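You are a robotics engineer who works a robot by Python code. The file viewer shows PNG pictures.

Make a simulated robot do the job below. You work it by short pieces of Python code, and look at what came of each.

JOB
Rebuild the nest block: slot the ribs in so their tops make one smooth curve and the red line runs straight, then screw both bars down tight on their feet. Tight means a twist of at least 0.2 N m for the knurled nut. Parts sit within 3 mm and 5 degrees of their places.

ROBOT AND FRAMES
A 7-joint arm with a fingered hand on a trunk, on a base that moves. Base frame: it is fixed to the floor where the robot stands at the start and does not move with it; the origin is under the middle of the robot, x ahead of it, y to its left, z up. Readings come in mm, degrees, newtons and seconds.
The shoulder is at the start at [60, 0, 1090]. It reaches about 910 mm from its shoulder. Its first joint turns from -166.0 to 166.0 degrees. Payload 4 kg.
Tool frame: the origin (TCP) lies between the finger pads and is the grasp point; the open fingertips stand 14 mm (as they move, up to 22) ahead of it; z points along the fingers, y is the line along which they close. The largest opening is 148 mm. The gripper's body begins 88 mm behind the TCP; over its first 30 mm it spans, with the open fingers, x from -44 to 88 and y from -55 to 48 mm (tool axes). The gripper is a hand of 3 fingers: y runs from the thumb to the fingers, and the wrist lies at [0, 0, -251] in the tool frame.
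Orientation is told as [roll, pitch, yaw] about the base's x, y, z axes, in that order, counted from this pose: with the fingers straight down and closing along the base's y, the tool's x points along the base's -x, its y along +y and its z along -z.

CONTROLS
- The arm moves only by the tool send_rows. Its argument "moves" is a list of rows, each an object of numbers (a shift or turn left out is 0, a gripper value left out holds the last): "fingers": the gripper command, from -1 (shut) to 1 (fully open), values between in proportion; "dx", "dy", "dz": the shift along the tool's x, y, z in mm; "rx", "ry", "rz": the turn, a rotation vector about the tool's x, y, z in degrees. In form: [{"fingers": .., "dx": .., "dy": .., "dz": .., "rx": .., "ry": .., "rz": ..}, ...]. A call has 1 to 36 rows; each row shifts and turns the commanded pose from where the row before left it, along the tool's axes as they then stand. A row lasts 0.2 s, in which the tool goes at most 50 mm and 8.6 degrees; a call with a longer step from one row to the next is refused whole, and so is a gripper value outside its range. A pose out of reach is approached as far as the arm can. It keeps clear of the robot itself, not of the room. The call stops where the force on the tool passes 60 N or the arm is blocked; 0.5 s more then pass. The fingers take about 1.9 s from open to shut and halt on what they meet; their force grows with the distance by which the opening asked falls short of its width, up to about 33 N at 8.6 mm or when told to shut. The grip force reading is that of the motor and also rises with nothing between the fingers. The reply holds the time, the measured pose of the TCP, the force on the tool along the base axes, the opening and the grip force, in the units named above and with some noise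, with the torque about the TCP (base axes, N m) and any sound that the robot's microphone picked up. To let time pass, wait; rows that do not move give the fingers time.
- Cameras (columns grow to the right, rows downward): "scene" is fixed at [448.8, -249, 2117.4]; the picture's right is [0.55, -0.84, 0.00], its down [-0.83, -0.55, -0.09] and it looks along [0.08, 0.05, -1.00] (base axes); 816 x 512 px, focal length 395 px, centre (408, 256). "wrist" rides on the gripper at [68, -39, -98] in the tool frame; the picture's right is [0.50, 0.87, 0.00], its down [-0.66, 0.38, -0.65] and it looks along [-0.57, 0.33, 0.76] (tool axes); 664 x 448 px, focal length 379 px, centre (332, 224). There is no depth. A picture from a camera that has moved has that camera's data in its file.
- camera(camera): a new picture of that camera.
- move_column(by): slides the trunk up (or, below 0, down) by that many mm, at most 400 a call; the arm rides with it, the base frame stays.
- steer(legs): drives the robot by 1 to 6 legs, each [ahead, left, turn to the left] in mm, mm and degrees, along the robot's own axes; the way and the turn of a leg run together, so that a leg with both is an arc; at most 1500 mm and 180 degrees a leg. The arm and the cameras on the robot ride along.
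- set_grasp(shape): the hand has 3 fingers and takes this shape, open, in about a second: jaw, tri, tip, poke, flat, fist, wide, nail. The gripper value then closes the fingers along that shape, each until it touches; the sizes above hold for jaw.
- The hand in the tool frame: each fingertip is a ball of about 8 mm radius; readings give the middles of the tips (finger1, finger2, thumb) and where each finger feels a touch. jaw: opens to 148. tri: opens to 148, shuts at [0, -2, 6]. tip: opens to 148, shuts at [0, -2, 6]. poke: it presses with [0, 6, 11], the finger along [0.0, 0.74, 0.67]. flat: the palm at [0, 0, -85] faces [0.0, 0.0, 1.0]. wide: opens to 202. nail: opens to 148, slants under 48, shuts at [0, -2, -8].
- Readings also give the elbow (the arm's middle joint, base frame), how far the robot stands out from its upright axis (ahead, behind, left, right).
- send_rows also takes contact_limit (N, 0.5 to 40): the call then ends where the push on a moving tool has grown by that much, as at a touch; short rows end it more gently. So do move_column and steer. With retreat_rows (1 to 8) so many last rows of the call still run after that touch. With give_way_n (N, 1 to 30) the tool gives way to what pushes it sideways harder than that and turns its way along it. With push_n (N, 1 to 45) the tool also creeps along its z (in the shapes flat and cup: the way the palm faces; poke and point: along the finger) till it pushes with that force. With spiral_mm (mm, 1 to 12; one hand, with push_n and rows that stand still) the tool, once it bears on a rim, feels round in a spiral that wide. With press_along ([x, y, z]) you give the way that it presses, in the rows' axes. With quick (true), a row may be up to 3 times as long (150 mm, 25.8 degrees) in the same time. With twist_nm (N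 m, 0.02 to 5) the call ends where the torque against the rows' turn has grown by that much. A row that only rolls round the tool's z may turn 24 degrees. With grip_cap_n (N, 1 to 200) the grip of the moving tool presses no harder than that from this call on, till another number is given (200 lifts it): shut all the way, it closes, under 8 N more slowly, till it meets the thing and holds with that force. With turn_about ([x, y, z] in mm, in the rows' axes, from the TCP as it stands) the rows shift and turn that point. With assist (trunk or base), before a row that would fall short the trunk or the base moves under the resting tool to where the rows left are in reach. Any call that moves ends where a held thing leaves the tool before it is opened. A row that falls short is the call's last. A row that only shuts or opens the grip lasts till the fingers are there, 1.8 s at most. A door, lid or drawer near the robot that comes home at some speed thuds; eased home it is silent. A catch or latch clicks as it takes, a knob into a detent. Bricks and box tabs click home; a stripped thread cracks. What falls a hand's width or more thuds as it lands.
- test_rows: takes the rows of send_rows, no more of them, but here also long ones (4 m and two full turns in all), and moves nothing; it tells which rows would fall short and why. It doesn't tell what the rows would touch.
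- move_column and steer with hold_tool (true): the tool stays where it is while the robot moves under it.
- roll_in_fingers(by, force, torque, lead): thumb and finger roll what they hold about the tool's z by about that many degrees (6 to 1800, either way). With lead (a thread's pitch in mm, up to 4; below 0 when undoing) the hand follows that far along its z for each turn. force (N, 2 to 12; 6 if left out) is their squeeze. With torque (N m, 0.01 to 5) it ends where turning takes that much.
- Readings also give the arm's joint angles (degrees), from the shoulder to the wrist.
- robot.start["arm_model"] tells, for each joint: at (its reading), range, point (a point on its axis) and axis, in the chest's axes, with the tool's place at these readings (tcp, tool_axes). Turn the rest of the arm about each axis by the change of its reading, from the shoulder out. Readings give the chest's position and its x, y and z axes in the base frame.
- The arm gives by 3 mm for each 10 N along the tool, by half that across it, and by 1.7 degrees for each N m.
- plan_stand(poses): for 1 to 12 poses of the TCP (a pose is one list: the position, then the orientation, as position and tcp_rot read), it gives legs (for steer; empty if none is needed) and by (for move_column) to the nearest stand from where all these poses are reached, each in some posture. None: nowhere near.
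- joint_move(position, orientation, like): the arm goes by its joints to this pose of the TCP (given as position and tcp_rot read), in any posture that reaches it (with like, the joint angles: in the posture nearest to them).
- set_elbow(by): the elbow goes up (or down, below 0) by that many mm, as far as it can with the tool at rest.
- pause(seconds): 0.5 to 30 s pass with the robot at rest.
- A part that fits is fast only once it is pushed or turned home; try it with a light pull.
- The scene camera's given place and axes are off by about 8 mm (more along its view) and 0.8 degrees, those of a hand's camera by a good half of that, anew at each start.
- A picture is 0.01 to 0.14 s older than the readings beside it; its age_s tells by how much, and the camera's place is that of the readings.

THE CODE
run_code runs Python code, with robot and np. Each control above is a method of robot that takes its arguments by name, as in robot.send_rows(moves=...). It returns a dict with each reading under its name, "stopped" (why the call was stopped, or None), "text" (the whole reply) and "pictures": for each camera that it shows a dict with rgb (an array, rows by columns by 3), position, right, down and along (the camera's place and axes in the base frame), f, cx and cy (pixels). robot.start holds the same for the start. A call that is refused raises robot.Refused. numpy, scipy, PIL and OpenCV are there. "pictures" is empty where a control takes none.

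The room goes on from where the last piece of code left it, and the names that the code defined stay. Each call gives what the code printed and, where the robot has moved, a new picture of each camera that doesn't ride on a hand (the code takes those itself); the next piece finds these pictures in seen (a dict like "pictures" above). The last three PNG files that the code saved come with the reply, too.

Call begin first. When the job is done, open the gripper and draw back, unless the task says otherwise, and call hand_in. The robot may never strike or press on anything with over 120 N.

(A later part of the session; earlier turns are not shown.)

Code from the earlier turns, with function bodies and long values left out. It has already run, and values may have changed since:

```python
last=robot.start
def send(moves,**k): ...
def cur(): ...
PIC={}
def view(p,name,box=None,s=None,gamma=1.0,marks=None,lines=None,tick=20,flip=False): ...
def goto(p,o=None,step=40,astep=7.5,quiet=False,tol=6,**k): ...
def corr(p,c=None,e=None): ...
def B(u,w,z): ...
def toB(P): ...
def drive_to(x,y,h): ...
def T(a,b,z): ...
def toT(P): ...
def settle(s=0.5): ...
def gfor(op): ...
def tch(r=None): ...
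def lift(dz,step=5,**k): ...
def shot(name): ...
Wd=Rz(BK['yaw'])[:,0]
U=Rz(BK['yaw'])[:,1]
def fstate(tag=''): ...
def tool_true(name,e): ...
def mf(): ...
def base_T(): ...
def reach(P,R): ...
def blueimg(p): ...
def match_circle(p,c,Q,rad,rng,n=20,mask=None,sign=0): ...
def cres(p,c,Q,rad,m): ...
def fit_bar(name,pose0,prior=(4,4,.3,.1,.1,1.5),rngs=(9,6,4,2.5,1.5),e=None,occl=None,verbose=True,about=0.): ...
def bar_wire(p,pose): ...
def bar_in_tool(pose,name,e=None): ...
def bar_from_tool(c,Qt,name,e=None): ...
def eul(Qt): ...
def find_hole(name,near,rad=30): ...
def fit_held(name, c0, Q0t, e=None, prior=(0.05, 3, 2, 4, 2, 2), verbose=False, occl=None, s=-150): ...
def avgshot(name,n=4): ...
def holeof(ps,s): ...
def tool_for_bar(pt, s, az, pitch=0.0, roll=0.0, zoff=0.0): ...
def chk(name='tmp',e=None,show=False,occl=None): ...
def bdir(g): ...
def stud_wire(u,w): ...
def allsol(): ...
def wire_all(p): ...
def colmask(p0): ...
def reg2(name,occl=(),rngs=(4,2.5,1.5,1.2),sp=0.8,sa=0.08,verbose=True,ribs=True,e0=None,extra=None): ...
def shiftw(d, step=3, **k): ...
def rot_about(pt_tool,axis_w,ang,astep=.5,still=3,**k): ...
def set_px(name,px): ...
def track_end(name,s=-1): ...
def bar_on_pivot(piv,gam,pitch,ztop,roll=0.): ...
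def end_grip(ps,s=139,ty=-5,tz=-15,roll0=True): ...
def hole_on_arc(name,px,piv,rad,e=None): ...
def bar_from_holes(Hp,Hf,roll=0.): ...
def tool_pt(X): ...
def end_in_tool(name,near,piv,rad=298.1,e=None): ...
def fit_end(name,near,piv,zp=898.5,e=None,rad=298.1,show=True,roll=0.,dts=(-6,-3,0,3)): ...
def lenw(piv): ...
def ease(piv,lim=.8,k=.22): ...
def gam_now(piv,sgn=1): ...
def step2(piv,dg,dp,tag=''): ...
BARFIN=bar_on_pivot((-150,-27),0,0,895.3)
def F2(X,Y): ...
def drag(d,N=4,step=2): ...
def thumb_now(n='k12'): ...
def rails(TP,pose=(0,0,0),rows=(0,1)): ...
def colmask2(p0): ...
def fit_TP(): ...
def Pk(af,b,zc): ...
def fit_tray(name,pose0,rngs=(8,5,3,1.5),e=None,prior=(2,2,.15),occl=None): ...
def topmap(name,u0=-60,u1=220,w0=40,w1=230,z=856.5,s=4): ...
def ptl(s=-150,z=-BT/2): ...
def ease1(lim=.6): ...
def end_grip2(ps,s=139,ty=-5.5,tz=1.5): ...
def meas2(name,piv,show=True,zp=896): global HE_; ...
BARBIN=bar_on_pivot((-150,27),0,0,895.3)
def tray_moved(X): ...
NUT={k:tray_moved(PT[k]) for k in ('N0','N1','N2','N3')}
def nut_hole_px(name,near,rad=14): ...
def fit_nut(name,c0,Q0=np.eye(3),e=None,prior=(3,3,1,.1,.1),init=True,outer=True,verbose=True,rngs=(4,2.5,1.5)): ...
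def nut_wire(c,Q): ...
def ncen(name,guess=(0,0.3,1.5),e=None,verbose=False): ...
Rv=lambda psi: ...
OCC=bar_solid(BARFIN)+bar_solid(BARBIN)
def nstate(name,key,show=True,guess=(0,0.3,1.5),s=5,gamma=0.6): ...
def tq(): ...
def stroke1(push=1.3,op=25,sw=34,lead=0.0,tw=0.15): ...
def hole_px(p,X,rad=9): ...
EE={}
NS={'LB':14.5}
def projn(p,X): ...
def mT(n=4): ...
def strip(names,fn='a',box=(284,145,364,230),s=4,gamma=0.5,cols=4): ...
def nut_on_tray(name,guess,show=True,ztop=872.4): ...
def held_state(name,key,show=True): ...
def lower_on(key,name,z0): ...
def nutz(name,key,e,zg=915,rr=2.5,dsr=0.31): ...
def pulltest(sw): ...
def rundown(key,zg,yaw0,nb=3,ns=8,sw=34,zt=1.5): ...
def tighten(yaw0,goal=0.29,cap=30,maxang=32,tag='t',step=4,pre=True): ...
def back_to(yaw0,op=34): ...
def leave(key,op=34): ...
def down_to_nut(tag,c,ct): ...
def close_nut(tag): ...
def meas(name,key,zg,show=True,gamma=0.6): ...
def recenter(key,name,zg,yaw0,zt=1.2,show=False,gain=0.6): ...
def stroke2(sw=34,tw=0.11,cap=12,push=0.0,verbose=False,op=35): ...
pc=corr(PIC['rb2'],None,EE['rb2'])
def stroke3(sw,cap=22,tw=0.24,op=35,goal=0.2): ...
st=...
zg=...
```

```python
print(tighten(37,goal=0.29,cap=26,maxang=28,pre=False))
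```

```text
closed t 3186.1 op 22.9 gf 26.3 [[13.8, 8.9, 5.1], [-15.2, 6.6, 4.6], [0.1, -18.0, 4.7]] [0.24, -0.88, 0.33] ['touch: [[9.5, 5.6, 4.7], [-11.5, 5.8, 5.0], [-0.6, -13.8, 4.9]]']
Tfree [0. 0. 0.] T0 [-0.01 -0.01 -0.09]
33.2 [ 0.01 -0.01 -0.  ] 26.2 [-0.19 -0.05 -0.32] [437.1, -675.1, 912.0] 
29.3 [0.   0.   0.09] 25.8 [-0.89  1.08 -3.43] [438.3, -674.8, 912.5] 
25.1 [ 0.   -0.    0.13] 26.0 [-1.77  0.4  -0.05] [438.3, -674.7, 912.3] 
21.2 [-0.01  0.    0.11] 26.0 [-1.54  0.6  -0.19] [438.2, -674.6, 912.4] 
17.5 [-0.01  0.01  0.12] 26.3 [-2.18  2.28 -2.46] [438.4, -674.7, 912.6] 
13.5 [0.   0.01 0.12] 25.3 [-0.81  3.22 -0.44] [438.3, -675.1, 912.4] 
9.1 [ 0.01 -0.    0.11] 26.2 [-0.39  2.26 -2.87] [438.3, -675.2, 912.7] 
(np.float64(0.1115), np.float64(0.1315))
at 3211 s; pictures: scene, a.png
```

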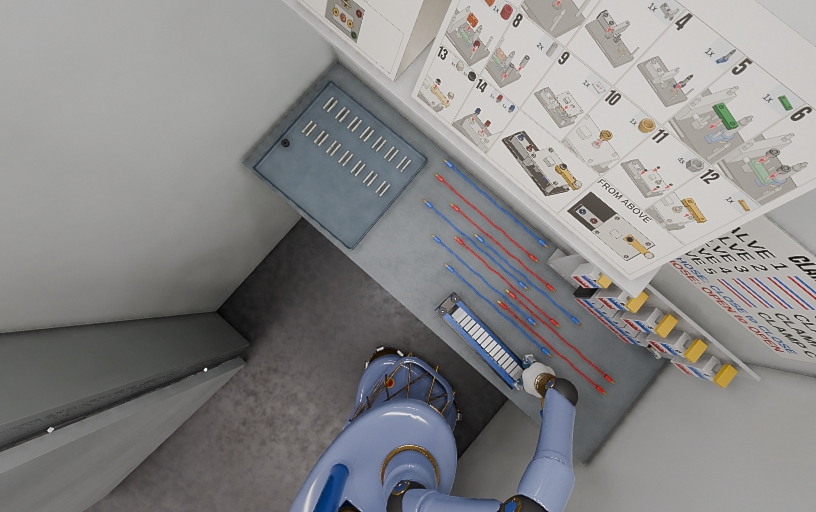

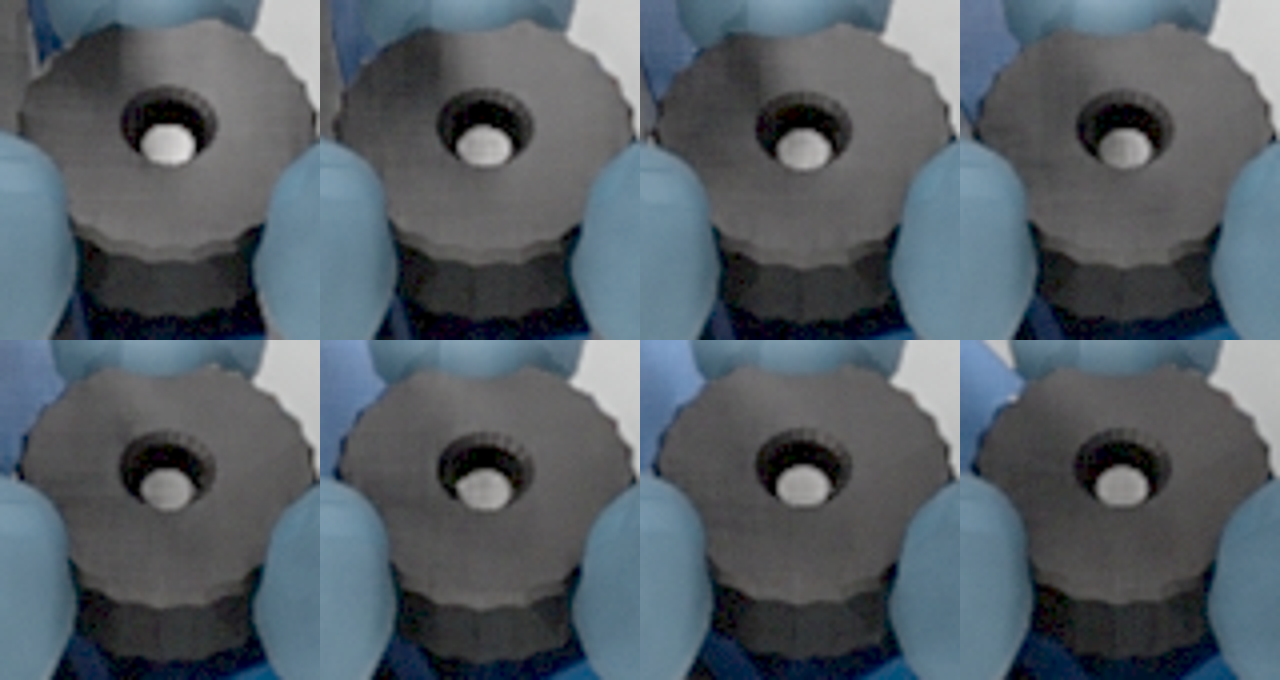

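```python
back_to(37,op=35)
zg=911.8
for k in range(2):
    for i in range(6):
        st=stroke3(29,cap=20); NS['RB']+=1
        if st: break
    if st: break
    zg=recenter('RB','rb15_%d'%k,zg-0.35,37,zt=0.9,show=True)
```

```text
turn 28.2 Tz 0.178 F [-2.12  0.23 -2.51] gf 20.5 
  turn 28.9 Tz -0.025 F [-1.89 -7.6   0.22] gf 19.9 
  turn 27.9 Tz 0.062 F [0.01 7.89 0.18] gf 19.6 stopped in row 9: the torque grew by the amount asked; the commanded pose is now the measured one
at 3241 s; pictures: scene
```

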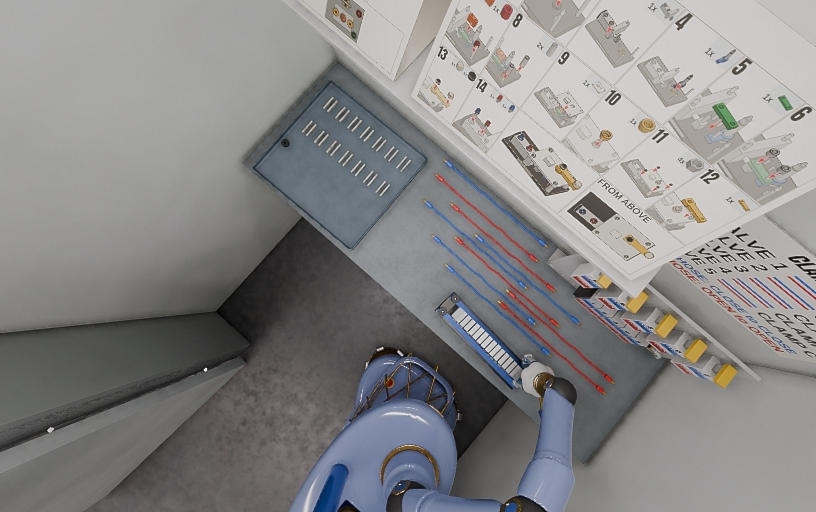

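```python
fstate(); back_to(37,op=35); fstate()
zg=recenter('RB','rb16',911.6,37,zt=0.7,show=False)
b,Rt,z=meas('rb17','RB',zg,show=False)
print(tighten(37,goal=0.29,cap=29,maxang=28,pre=False))
```

```text
t 3241.4 op 21.4 gf 19.6 [[6.5, 12.3, 3.5], [-14.3, 7.3, 4.6], [0.0, -20.8, 5.2]] [0.01, 7.89, 0.18] ['touch: [[4.3, 8.4, 3.8], [-11.4, 4.9, 5.0], [-0.4, -16.0, 5.5]]']
 t 3245.2 op 34.4 gf 0.1 [[22.3, 12.7, 6.4], [-21.8, 13.1, 5.8], [0.6, -25.5, 6.3]] [0.0, 0.05, 0.0] []
rb16 TCP [-150.76   25.77  912.47] rpy [ 0.57 -0.14 37.9 ] nut top 912.00 (guess 911.60) res 0.00 score 0.47 e [ 0.71  0.38 -0.68]
rb17 TCP [-149.79   26.93  912.22] rpy [ 0.48 -0.23 37.13] nut top 912.10 (guess 911.80) res -0.30 score 0.47 e [0.35 0.48 0.31]
closed t 3249.4 op 20.9 gf 29.1 [[13.3, 8.7, 5.0], [-14.3, 9.9, 5.2], [0.0, -17.6, 5.9]] [-0.16, -1.12, 0.08] ['touch: [[10.0, 5.9, 4.8], [-10.7, 5.5, 5.7], [-1.2, -13.7, 6.3]]']
Tfree [ 0.   -0.01 -0.  ] T0 [-0.05 -0.01 -0.04]
32.8 [-0.    0.01 -0.02] 29.2 [-0.08 -0.08 -0.55] [436.6, -674.7, 912.2] 
28.9 [-0.    0.01  0.09] 29.5 [1.05 2.38 0.02] [436.8, -674.7, 912.2] 
25.5 [-0.    0.01  0.17] 29.3 [ 1.59  1.89 -0.11] [436.9, -674.7, 912.3] 
21.7 [0.02 0.   0.35] 29.0 [3.29 3.83 0.14] [436.6, -675.0, 912.3] 
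(np.float64(0.34850000000000003), np.float64(0.34850000000000003))
at 3262 s; pictures: scene, a.png
```

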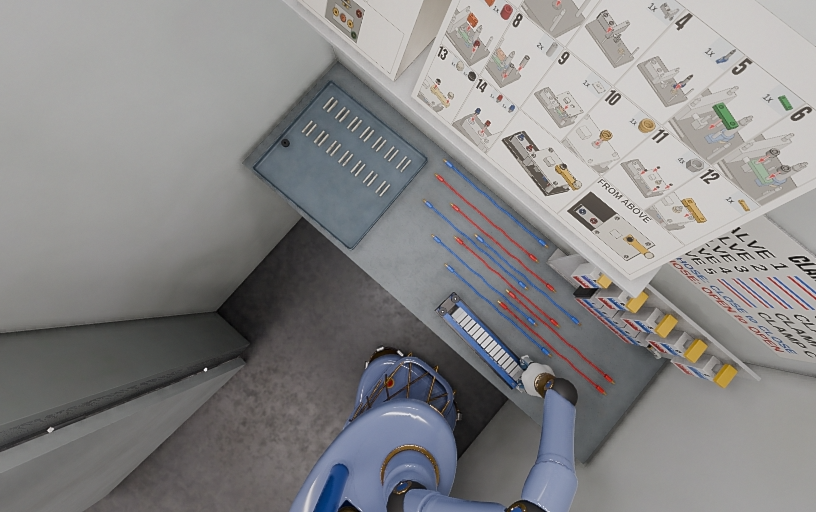

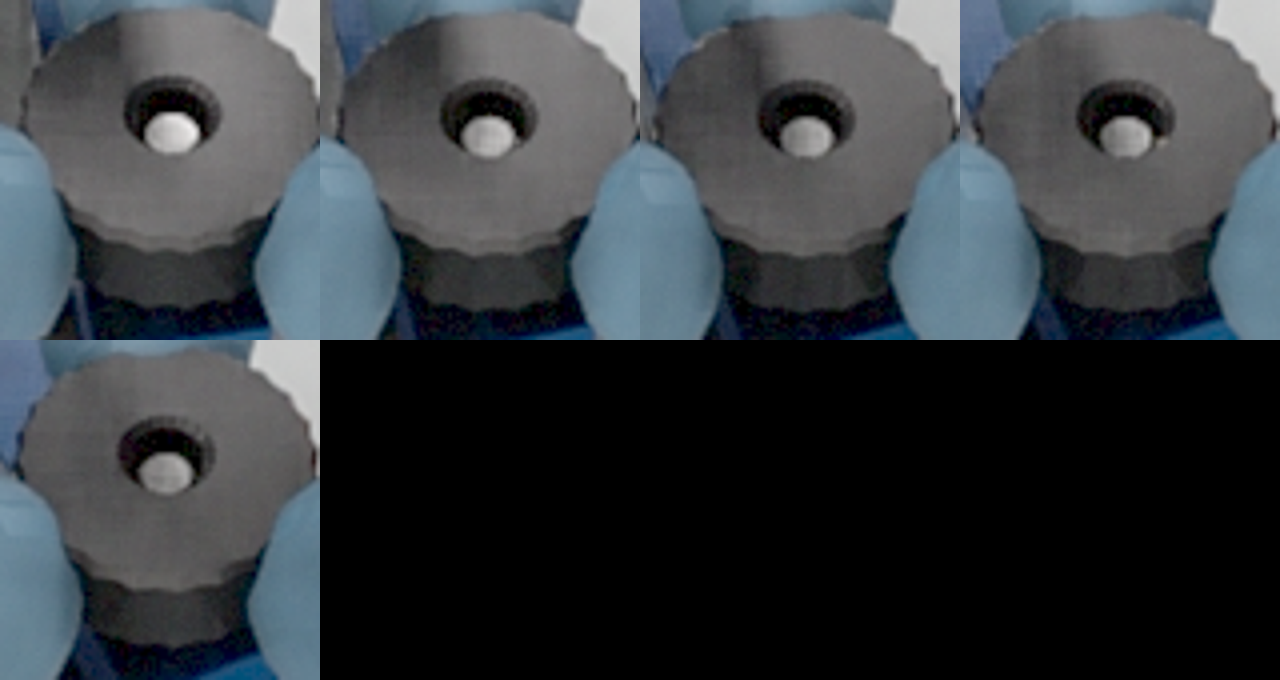

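```python
send([{'rz':-3},{},{}]); print(mT(2))
leave('RB',op=35)
print(cur()[0])
shot('rbdone'); view(PIC['rbdone'],'a',box=(0,0,664,448),s=2,flip=True,gamma=0.8)
```

```text
[ 0.04 -0.03  0.33]
open t 3267.7 op 34.2 gf 0.2 [[21.9, 13.2, 5.9], [-22.3, 12.1, 6.4], [0.3, -25.1, 6.1]] [0.0, 0.25, 0.4] []
None
[ 440.1 -675.2 1032.9]
at 3272 s; pictures: scene, a.png
```

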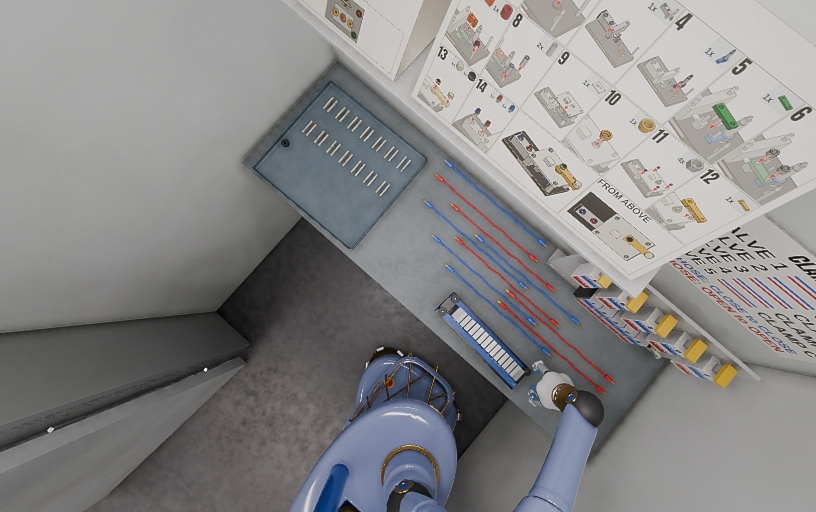

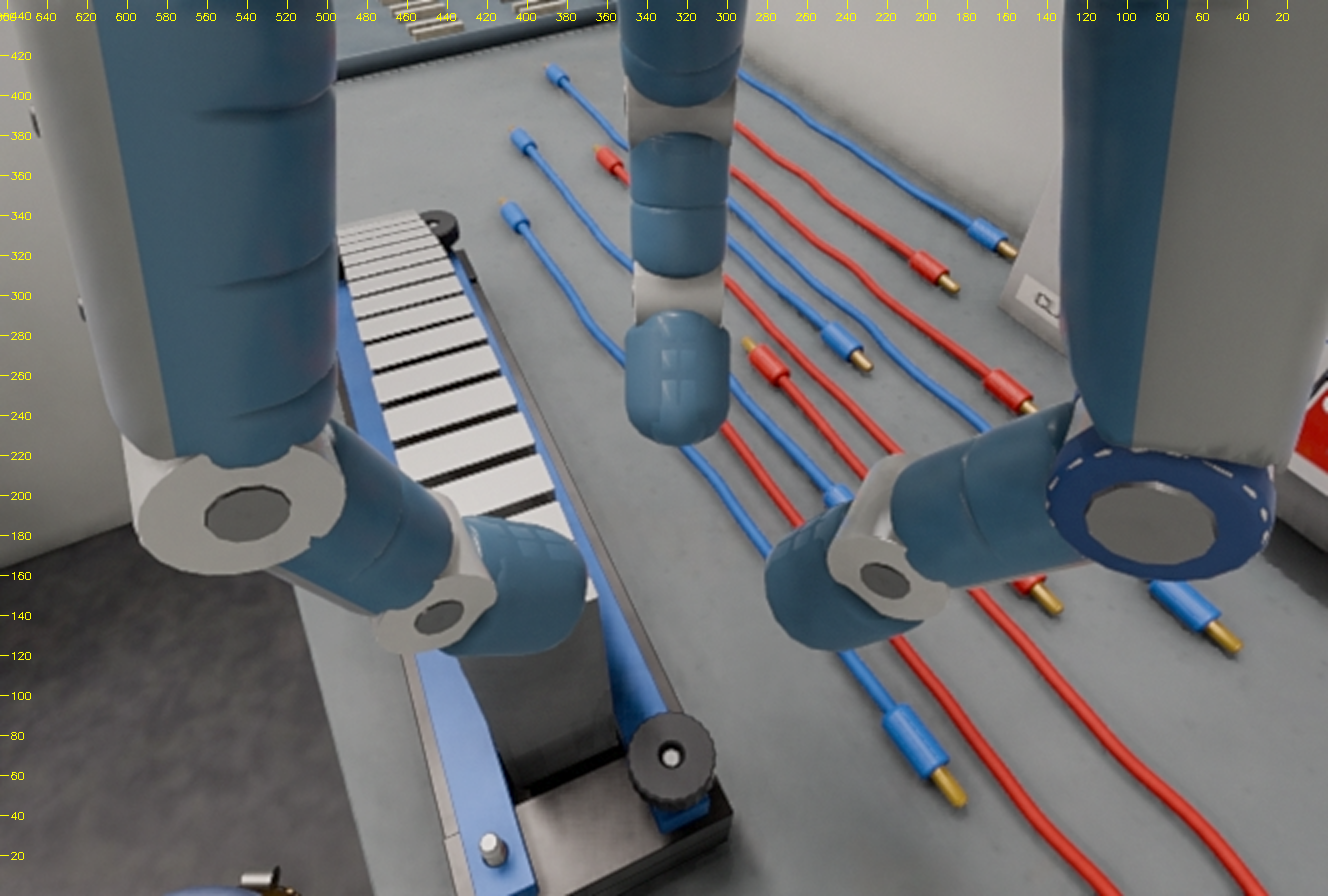

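```python
send([{'fingers':gfor(40)},{}],grip_cap_n=6)
P,R=cur(); goto(np.array([P[0],P[1],1060]),R)
goto(T(490,-520,1060),Rv(-7.8))
drive_to(*T(60,85,0)[:2],-7.8)
print(base_T(),toT(cur()[0]),last['stands out'],last['joint angles'])
print(reach(NUT['N3'],Rv(-7.8)))
goto(T(570,360,1000),Rv(-7.8)); settle(0.6)
print(toT(cur()[0]),base_T(),last['stands out'],last['robot x, y, heading'],toT(np.array(last['elbow'])))
shot('n3a'); p=corr(PIC['n3a'],None,np.zeros(6))
view(p,'a',box=(0,0,664,448),s=2,flip=True,gamma=0.8,lines=nut_wire(NUT['N3'],np.eye(3))+[np.array([T(a,487,853) for a in np.linspace(440,890,20)])])
```

```text
t 3273.7 pos [437.6, -676.3, 1059.3] rot [0.4, -0.2, 22.7] F [0.2, -0.1, 0.2] T [0.0, 0.03, -0.01] open 39.1 gf 0.1 stop None
t 3275.3 pos [417.4, -581.8, 1060.4] rot [0.0, 0.0, -7.9] F [0.0, -0.7, -0.2] T [0.0, -0.01, -0.02] open 39.1 gf 0.0 stop None
base [72.8, 63.7, -7.9] None  tcp [519.9, 1.7, 1060.1]
[63.48 72.99  0.  ] [ 514.86   72.24 1060.1 ] [516.0, 328.0, 308.0, 307.0] [21.5, 12.8, 23.3, 112.4, -6.1, 56.0, -84.9]
573.9077105282792
t 3281.5 pos [617.3, 279.6, 999.4] rot [-0.2, 0.2, -8.1] F [0.2, 0.1, 0.1] T [0.0, 0.02, 0.0] open 39.1 gf 0.1 stop None
[573.66 360.69 999.4 ] [63.51 72.79  0.  ] [574.0, 328.0, 337.0, 307.0] [72.8, 63.5, -7.9] [ 354.62  160.31 1377.5 ]
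Traceback (most recent call last):
  File "code246", line 10, in <module>
    view(p,'a',box=(0,0,664,448),s=2,flip=True,gamma=0.8,lines=nut_wire(NUT['N3'],np.eye(3))+[np.array([T(a,487,853) for a in np.linspace(440,890,20)])])
    ~~~~^^^^^^^^^^^^^^^^^^^^^^^^^^^^^^^^^^^^^^^^^^^^^^^^^^^^^^^^^^^^^^^^^^^^^^^^^^^^^^^^^^^^^^^^^^^^^^^^^^^^^^^^^^^^^^^^^^^^^^^^^^^^^^^^^^^^^^^^^^^^^^^^^
  File "code6", line 20, in view
    for A,B in lines:
        ^^^
ValueError: too many values to unpack (expected 2)
at 3282 s; pictures: scene
```

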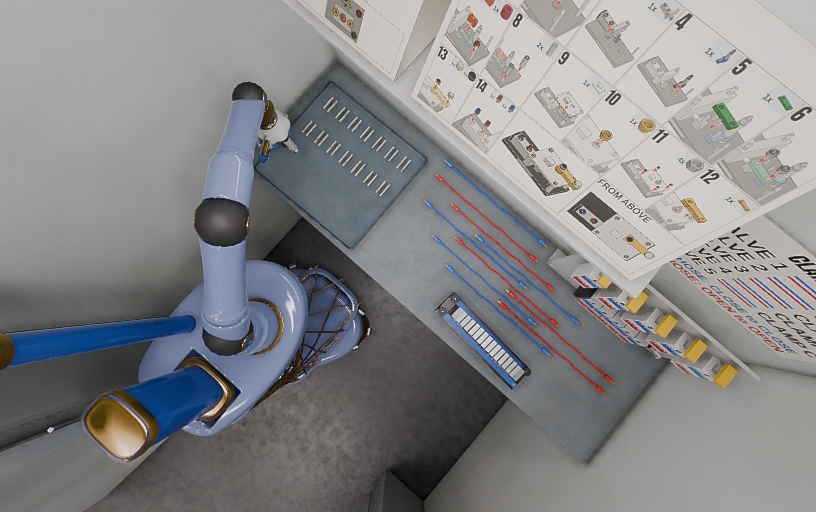

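```python
aa=np.linspace(440,890,31)
wl=[(T(aa[i],487,853),T(aa[i+1],487,853)) for i in range(0,30,2)]
view(p,'a',box=(0,0,664,448),s=2,flip=True,gamma=0.8,lines=nut_wire(NUT['N3'],np.eye(3))+wl)
```

```text
at 3282 s; pictures: a.png
```

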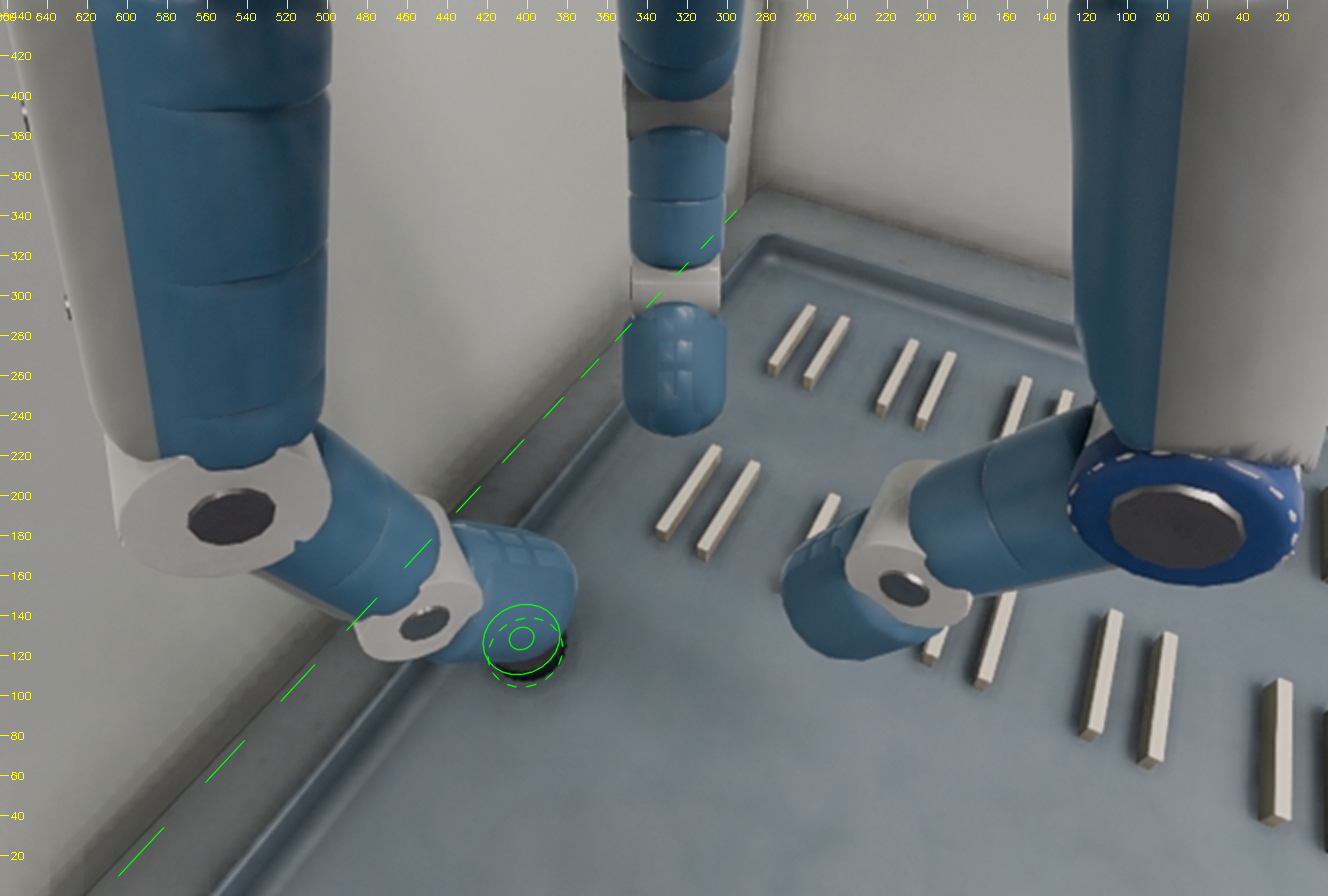

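```python
R3=Rv(-7.8)
goto(T(582,398,930),R3,step=20)
goto(T(582,420,915),R3,step=5,contact_limit=4); settle(0.6)
print(last['stopped'],toT(cur()[0]),last['stands out'])
c,ct=nut_on_tray('n3b',NUT['N3']); print(toT(c))
```

```text
t 3283.3 pos [627.4, 316.4, 931.0] rot [-0.1, 0.2, -7.7] F [-0.9, 0.4, 0.0] T [-0.04, 0.02, -0.01] open 39.1 gf 0.0 stop None
t 3284.9 pos [635.0, 337.0, 915.3] rot [-0.1, 0.1, -7.6] F [-1.2, 0.3, 1.0] T [0.01, -0.02, 0.02] open 39.1 gf 0.1 stop None
None [583.4  419.96 915.7 ] [584.0, 328.0, 396.0, 307.0]
n3b nut [635.26 338.44 872.4 ] tool [-0.45  3.28 43.26] score 0.71 TCP [634.47 335.25 915.66]
[583.45 421.52 872.4 ]
at 3285 s; pictures: scene, a.png
```

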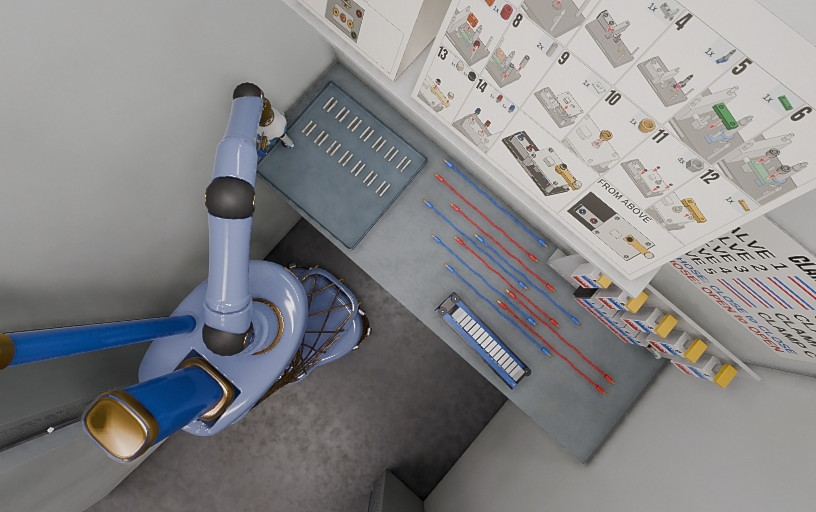

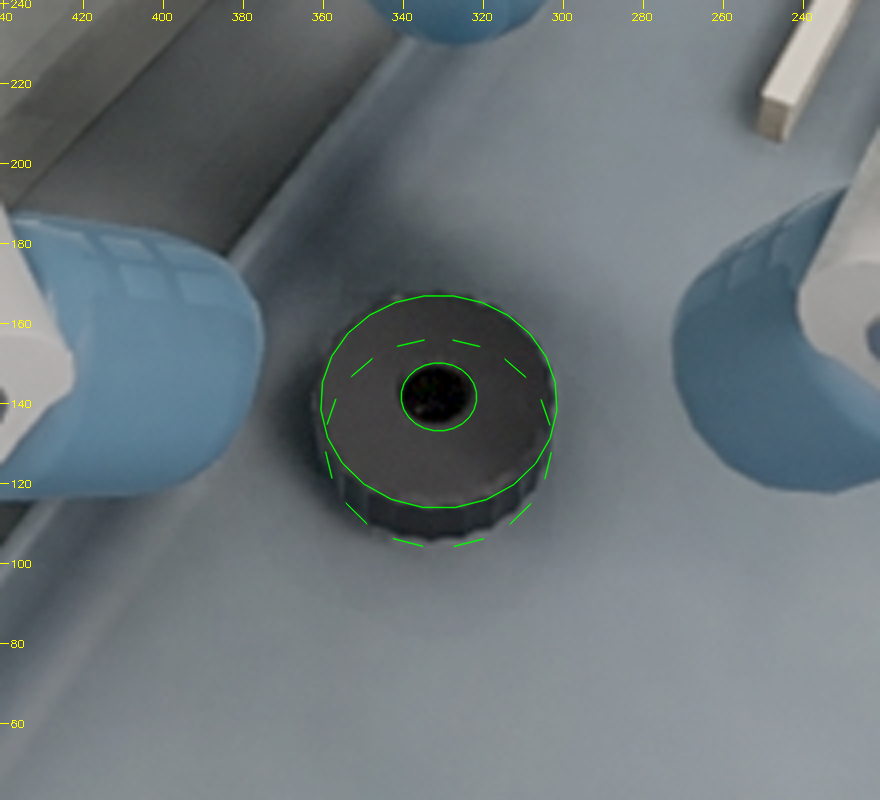

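```python
send([{'fingers':gfor(36)},{},{}]); fstate()
c,ct=down_to_nut('n3',c,ct); fstate()
close_nut('n3d')
```

```text
t 3286.4 op 35.8 gf 0.1 [[22.8, 12.8, 6.0], [-21.2, 13.0, 4.9], [-0.8, -26.1, 5.7]] [0.09, 0.05, 0.09] []
n3b nut [634.05 339.11 872.4 ] tool [ 0.96  0.99 12.57] score 0.65 TCP [634.89 338.01 884.97]
None [-0.28  0.    0.11] []
n3c nut [635.29 340.04 872.4 ] tool [ 0.47 -0.02  3.23] score 0.66 TCP [635.77 339.99 875.63]
n3c nut [636.26 340.78 872.4 ] tool [-1.07  0.75  0.99] score 0.65 TCP [635.1  340.17 873.39]
n3c nut [634.64 338.76 872.4 ] tool [ 0.33  0.01 -0.15] score 0.67 TCP [634.96 338.71 872.25]
 t 3291.8 op 36.6 gf 0.1 [[22.8, 12.8, 6.0], [-21.2, 13.0, 4.9], [-0.8, -26.1, 5.7]] [-0.24, -0.12, -0.07] []
32 t 3292.8 op 30.8 gf 0.1 [[20.1, 12.0, 5.8], [-19.5, 12.1, 6.6], [0.2, -24.1, 6.0]] [0.02, 0.17, -0.01] []
shut t 3294.4 op 20.1 gf 6.8 [[17.8, 9.2, 5.8], [-15.7, 10.0, 6.3], [0.1, -17.5, 6.8]] [0.25, 0.08, 0.3] ['touch: [[12.0, 6.5, 5.5], [-11.2, 7.4, 6.0], [0.9, -11.8, 5.8]]']
at 3294 s; pictures: scene, a.png
```

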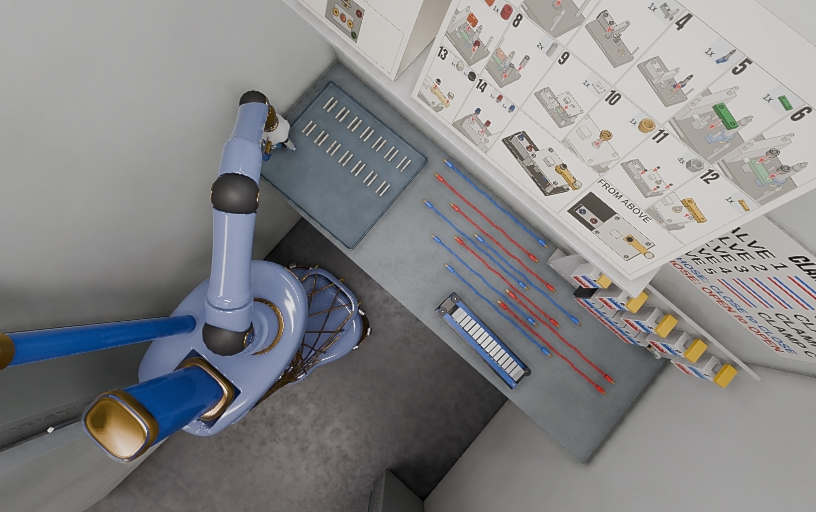

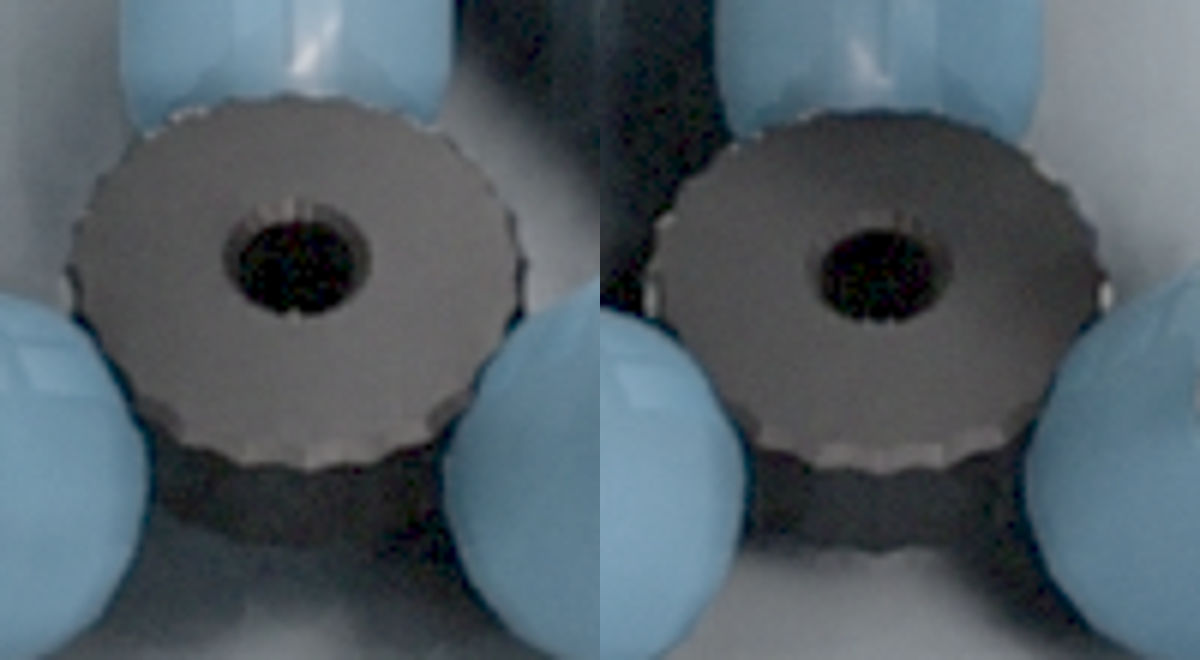

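```python
lift(20,5); fstate('up20')
goto(T(580,390,930),R3,step=10)
goto(T(560,300,1030),R3,step=30)
goto(T(510,73,1055),Rv(-30))
drive_to(*T(40,-520,0)[:2],-7.8)
print(base_T(),cur()[0],toB(cur()[0])); fstate()
goto(B(-150,-27,1050),Rv(-49.5))
goto(B(-150,-27,1002),Rv(-49.5),step=15); settle(0.6)
shot('rf0')
e,m=reg2('rf0',occl=OCC,rngs=(7,4,2.5,1.5,1.2))
b=toB(tool_true('rf0',e)[0]); print(e,b,last['joint angles'])
pc=corr(PIC['rf0'],None,e)
view(pc,'a',box=(0,0,664,448),s=2,flip=True,lines=wire_all(pc)+stud_wire(-150,27)+stud_wire(-150,-27))
```

```text
up20 t 3295.7 op 20.8 gf 5.4 [[15.8, 8.6, 6.1], [-15.9, 8.4, 5.1], [0.1, -17.5, 6.8]] None ['touch: [[11.2, 5.7, 6.7], [-11.2, 5.4, 6.2], [0.2, -12.3, 6.0]]']
t 3297.0 pos [627.9, 307.9, 931.9] rot [0.2, -0.2, -8.0] F [1.4, 0.2, -1.0] T [0.02, -0.01, -0.01] open 20.8 gf 6.1 stop None
t 3298.4 pos [594.1, 222.7, 1029.5] rot [0.0, 0.0, -7.6] F [-0.1, 0.4, -0.5] T [0.01, -0.04, 0.0] open 20.5 gf 5.3 stop None
t 3300.0 pos [515.3, 0.7, 1053.3] rot [0.3, 0.1, -29.9] F [0.2, -1.2, 0.2] T [0.0, 0.02, -0.01] open 21.2 gf 6.3 stop None
base [-29.5, -522.7, -6.9] None  tcp [416.4, -582.7, 1053.9]
[  41.71 -521.87    0.  ] [ 416.4 -582.7 1053.9] [ -64.91  -15.73 1053.9 ]
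 t 3304.2 op 21.1 gf 6.2 [[16.1, 8.7, 4.6], [-17.0, 9.3, 6.2], [0.0, -17.1, 6.0]] None ['touch: [[11.3, 5.7, 5.8], [-12.2, 6.0, 6.2], [1.0, -12.5, 5.9]]']
t 3305.3 pos [388.3, -663.8, 1049.0] rot [-0.1, -0.1, -49.7] F [0.2, 0.7, -1.3] T [-0.01, -0.02, -0.03] open 21.1 gf 6.4 stop None
t 3306.5 pos [385.7, -662.0, 1001.0] rot [0.0, -0.1, -49.6] F [0.1, 0.1, -0.9] T [0.01, -0.02, 0.0] open 21.1 gf 6.0 stop None
reg 147 287 med 0.20 [ 0.41 -0.98 -0.62 -0.06 -0.02  0.01] sd [0.29 0.27 0.39 0.07 0.07 0.06]
[ 0.41 -0.98 -0.62 -0.06 -0.02  0.01] [-148.6   -28.03 1002.08] [22.9, 15.3, 10.3, 120.4, -4.0, 44.6, -57.5]
at 3307 s; pictures: scene, a.png
```

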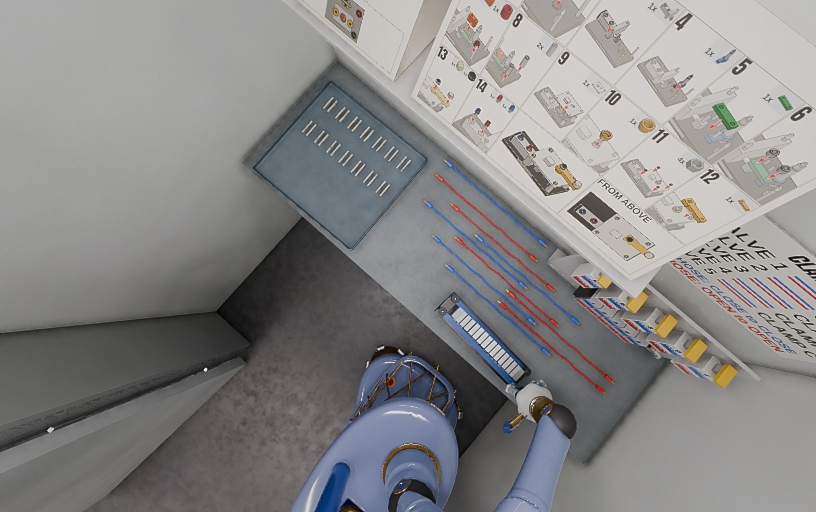

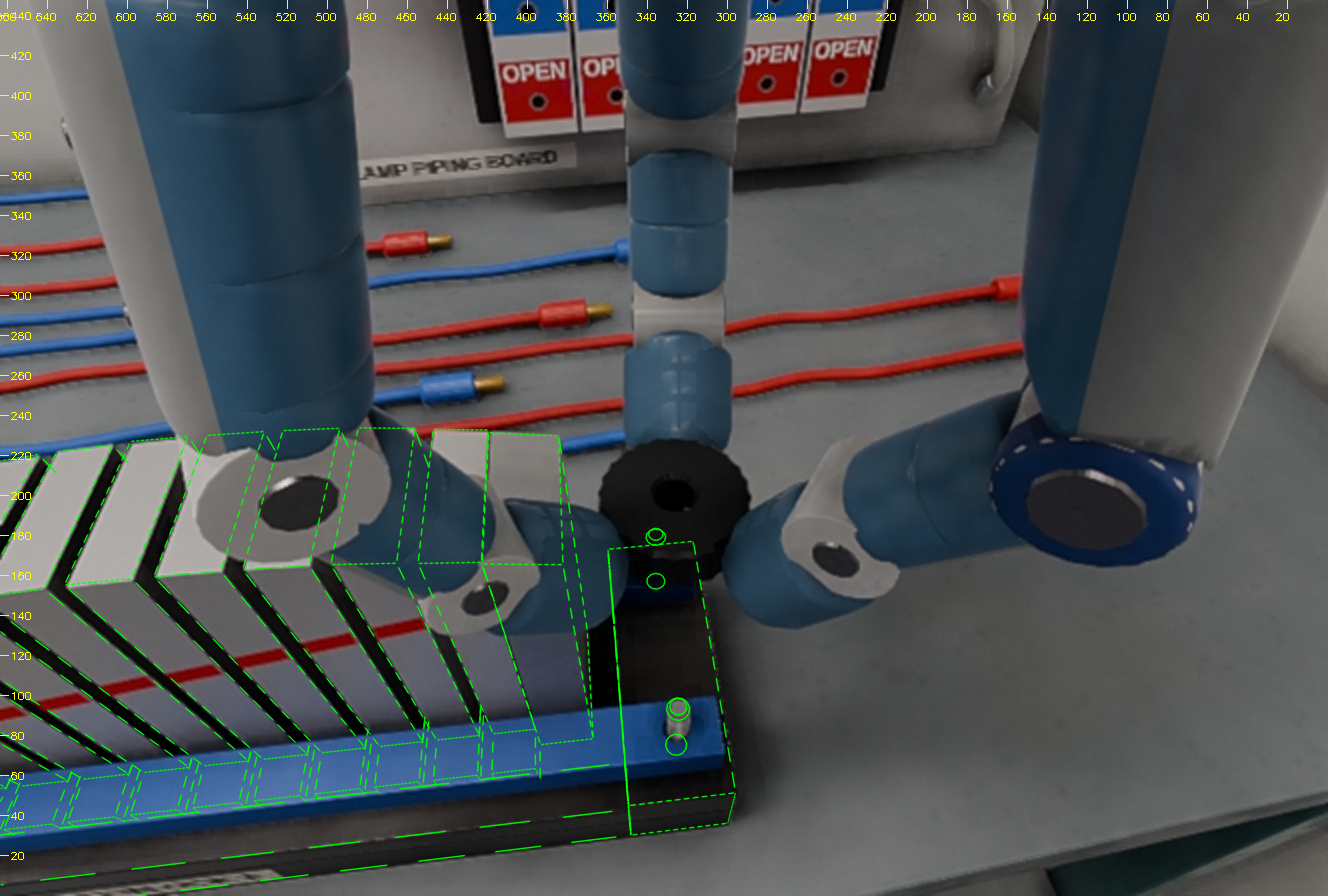

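```python
shiftw((-150-b[0])*0.8*U+(-27-b[1])*0.8*Wd+np.array([0,0,-8]),step=4)
send([{'dz':5}]*6+[{},{}],contact_limit=3); print(last['stopped'])
assert not last['stopped']
b,Rt=held_state('rf1','RF',show=False)
shiftw((-150-b[0])*0.7*U+(-27-b[1])*0.7*Wd+np.array([0,0,-4]),step=4)
n=5; send([{'dz':(b[2]-4-932)/n}]*n+[{},{},{}],contact_limit=3); print(last['stopped'])
b,Rt=held_state('rf2','RF'); fstate()
```

```text
None
reg 171 114 med 0.19 [ 0.37 -0.74 -0.47 -0.01  0.01  0.  ] sd [0.27 0.2  0.24 0.07 0.07 0.06]
rf1 TCP [-150.36  -28.43  964.28] rpy [ -0.15  -0.12 -49.61] hole px [325.69 199.77] 0.73
None
reg 169 51 med 0.24 [ 0.76 -1.17  1.02 -0.01 -0.07 -0.07] sd [0.24 0.16 0.15 0.07 0.07 0.06]
rf2 TCP [-149.01  -26.92  931.73] rpy [ -0.05  -0.2  -49.7 ] hole px [325.89 199.58] 0.72
 t 3313.2 op 20.8 gf 6.2 [[16.6, 9.6, 5.1], [-17.0, 8.9, 6.3], [0.0, -17.1, 6.0]] [-0.02, 0.2, -0.29] ['touch: [[11.4, 5.8, 5.5], [-11.8, 5.5, 5.9], [0.0, -12.3, 5.9]]']
at 3313 s; pictures: scene, a.png
```

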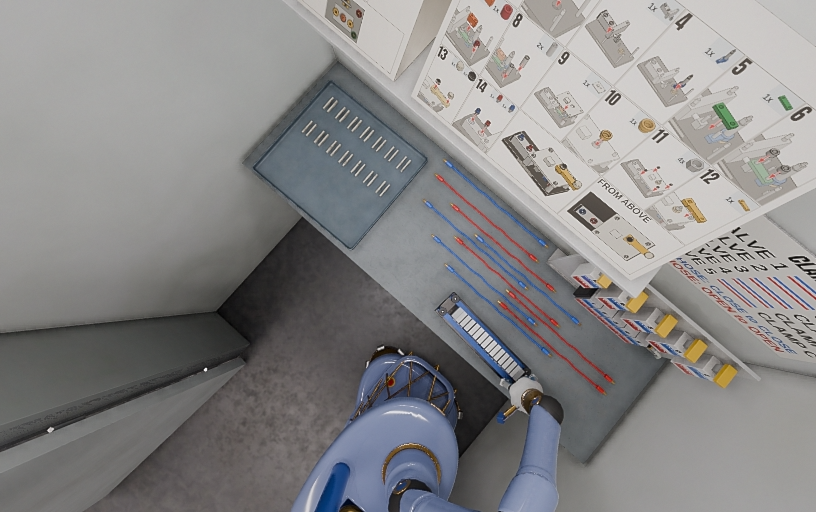

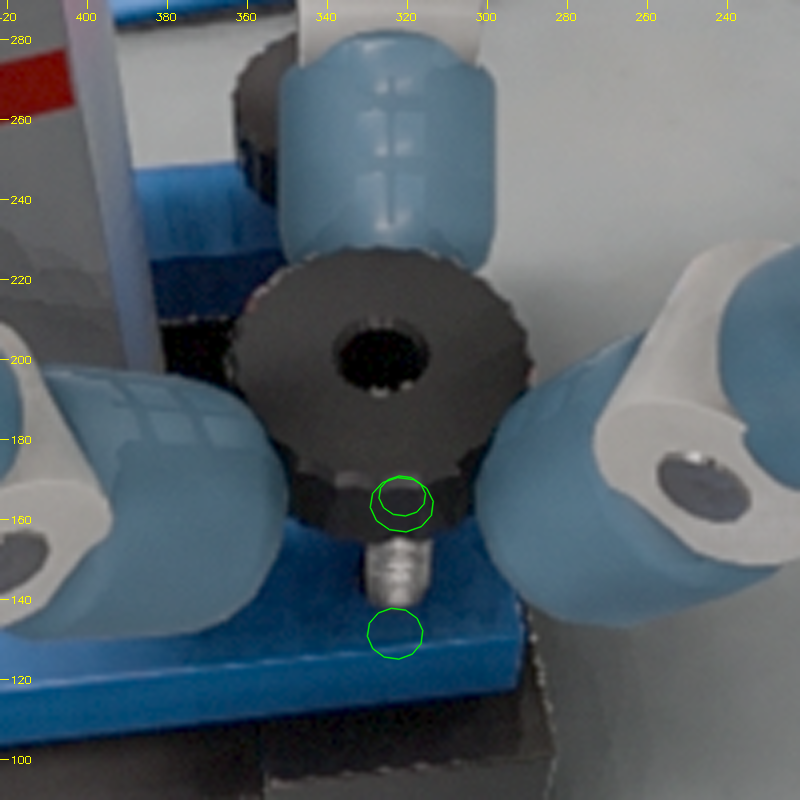

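```python
send([{'dx':-0.7,'dy':-1.2,'dz':2},{},{},{}])
b,Rt=held_state('rf3','RF',show=False)
pc=corr(PIC['rf3'],None,EE['rf3']); sx=projn(pc,B(-150,-27,910))[0]; print('stud px',sx)
Pt,Rt=tool_true('rf3',EE['rf3']); q,s=hole_px(pc,Pt+Rt@np.array([0,0.3,0.8]),rad=9)
dl=(sx[0]+0.4-q[0])/3.0; print('lateral',dl)
if abs(dl)>0.5: send([{'dx':0.5*dl*0.8,'dy':0.87*dl*0.8},{},{}])
b,Rt=lower_on('RF','rf4',b[2]); fstate()
```

```text
reg 172 51 med 0.31 [ 1.88 -0.76 -0.12 -0.01 -0.01  0.01] sd [0.24 0.16 0.15 0.07 0.07 0.06]
rf3 TCP [-150.94  -26.63  929.73] rpy [ -0.02  -0.06 -49.6 ] hole px [325.89 199.58] 0.71
stud px [326.32 166.74]
lateral 0.2774415051013648
0 [386.4, -664.2, 924.8] [ 0.3  -0.35 -0.27] None 21.4
1 [386.4, -664.2, 924.8] [-0.15  0.1  -0.28] None 20.8
2 [386.8, -663.2, 924.7] [-0.34 -0.15  1.05] None 20.9
3 [386.7, -663.3, 924.3] [-0.47 -0.57  2.09] None 20.9
reg 167 48 med 0.34 [ 0.39 -0.21  1.37 -0.01  0.04  0.05] sd [0.23 0.16 0.15 0.07 0.07 0.06]
rf4 TCP [-150.58  -26.32  924.99] rpy [ -0.11  -0.16 -49.63] hole px [326.68 200.57] 0.70
 t 3318.9 op 20.9 gf 5.6 [[16.4, 9.1, 6.1], [-16.0, 9.5, 6.4], [0.0, -17.1, 6.0]] [-0.47, -0.57, 2.09] ['touch: [[11.6, 6.2, 6.1], [-10.8, 7.6, 6.0], [0.2, -11.4, 6.3]]']
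at 3319 s; pictures: scene, a.png
```

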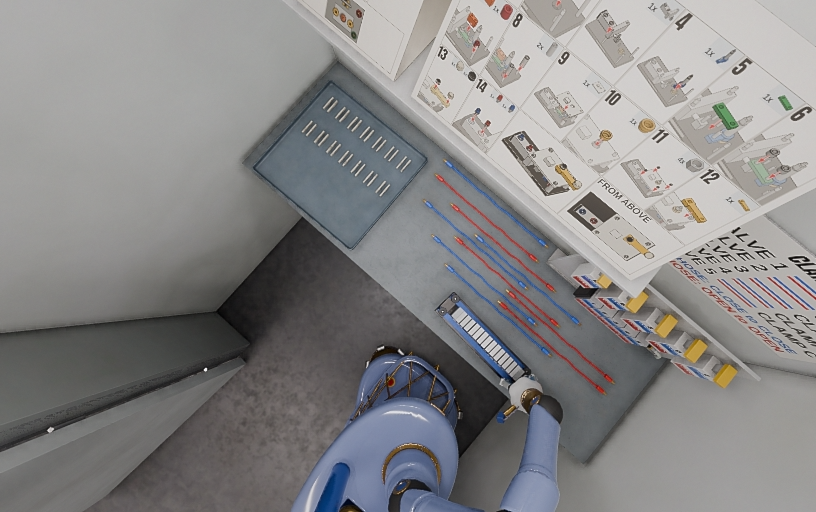

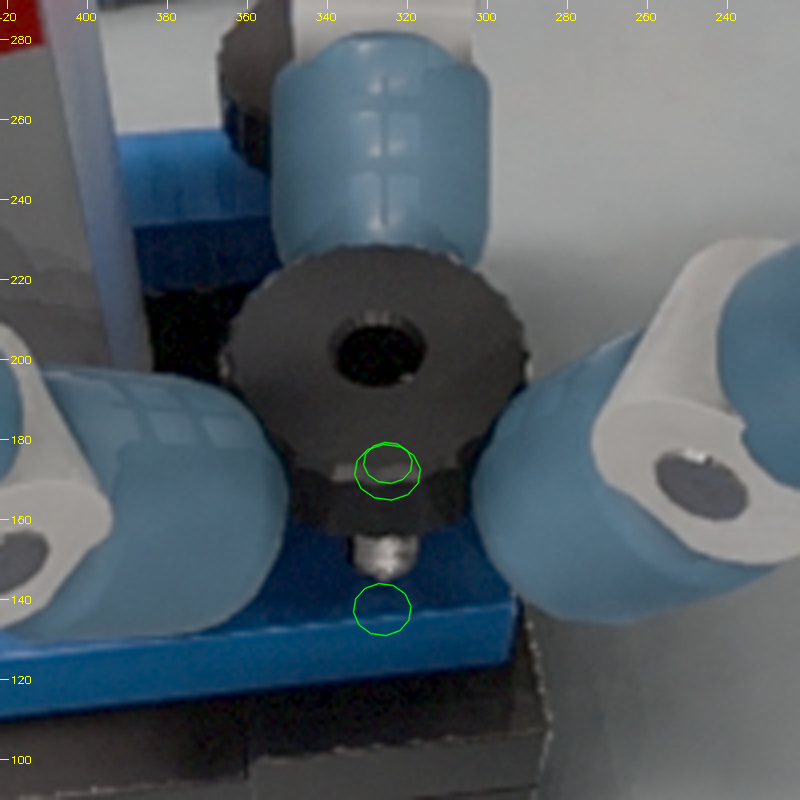

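```python
send([{'dz':-3},{},{}])
shiftw(-1.0*Wd-0.4*U,step=2)
b,Rt=held_state('rf5','RF',show=False)
Pt,Rt=tool_true('rf5',EE['rf5'])
try:
    cN,Q=fit_nut('rf5',Pt+Rt@np.array([0.3,0.5,0.8]),e=EE['rf5'],prior=(1,1,0.7,0.2,0.2),init=False)
    print('nut top',toB(cN),'axis',Q[:,2],'bottom',toB(cN-16*Q[:,2]))
except Exception as ex: print(ex)
b,Rt=lower_on('RF','rf6',926); fstate()
```

```text
reg 174 47 med 0.31 [ 1.49 -0.53 -0.17  0.    0.01  0.01] sd [0.24 0.16 0.14 0.07 0.07 0.06]
rf5 TCP [-150.59  -27.62  927.19] rpy [ -0.14  -0.22 -49.62] hole px [326.3  199.58] 0.74
nut 24 37 med 0.32 [ 0.9   0.71  0.55  0.01 -0.07] sd [0.28 0.12 0.38 0.2  0.2 ]
nut top [-149.12  -26.84  926.93] axis [-0. -0.  1.] bottom [-149.11  -26.82  910.93]
0 [385.1, -662.9, 925.5] [-0.26  0.   -0.29] None 20.7
1 [384.8, -663.1, 925.1] [ 0.05 -0.28 -0.08] None 20.7
2 [384.8, -663.9, 924.1] [ 0.21 -0.01  0.04] None 19.9
3 [384.6, -663.8, 922.8] [ 0.34 -0.21 -0.43] None 20.0
4 [384.3, -664.3, 920.7] [-0.07 -0.04 -0.26] None 20.0
5 [384.3, -664.3, 920.7] [-0.05 -0.09 -0.4 ] None 20.0
6 [386.2, -664.0, 920.1] [ 1.16 -1.01  0.37] None 20.2
7 [384.3, -663.2, 919.1] [ 0.15 -0.64 -0.29] None 20.3
8 [386.5, -664.5, 916.9] [ 0.34 -0.57 -0.17] None 20.3
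9 [385.2, -664.8, 916.0] [-0.42  0.35 -0.64] None 20.3
10 [385.0, -664.5, 915.8] [ 0.25 -0.83 -0.07] None 20.3
11 [384.7, -664.3, 915.1] [ 2.05 -1.19  2.23] None 20.8
reg 173 24 med 0.35 [ 0.56 -1.17 -0.6   0.    0.01 -0.05] sd [0.21 0.16 0.13 0.07 0.07 0.06]
rf6 TCP [-151.18  -28.33  915.61] rpy [ -0.03  -0.19 -49.65] hole px [325.9  201.58] 0.69
 t 3332.7 op 20.8 gf 5.7 [[16.3, 9.7, 5.3], [-17.1, 10.1, 5.9], [0.1, -17.2, 6.0]] [2.05, -1.19, 2.23] ['touch: [[11.1, 5.9, 5.0], [-11.8, 7.6, 6.3], [-0.4, -11.2, 6.0]]']
at 3333 s; pictures: scene, a.png
```

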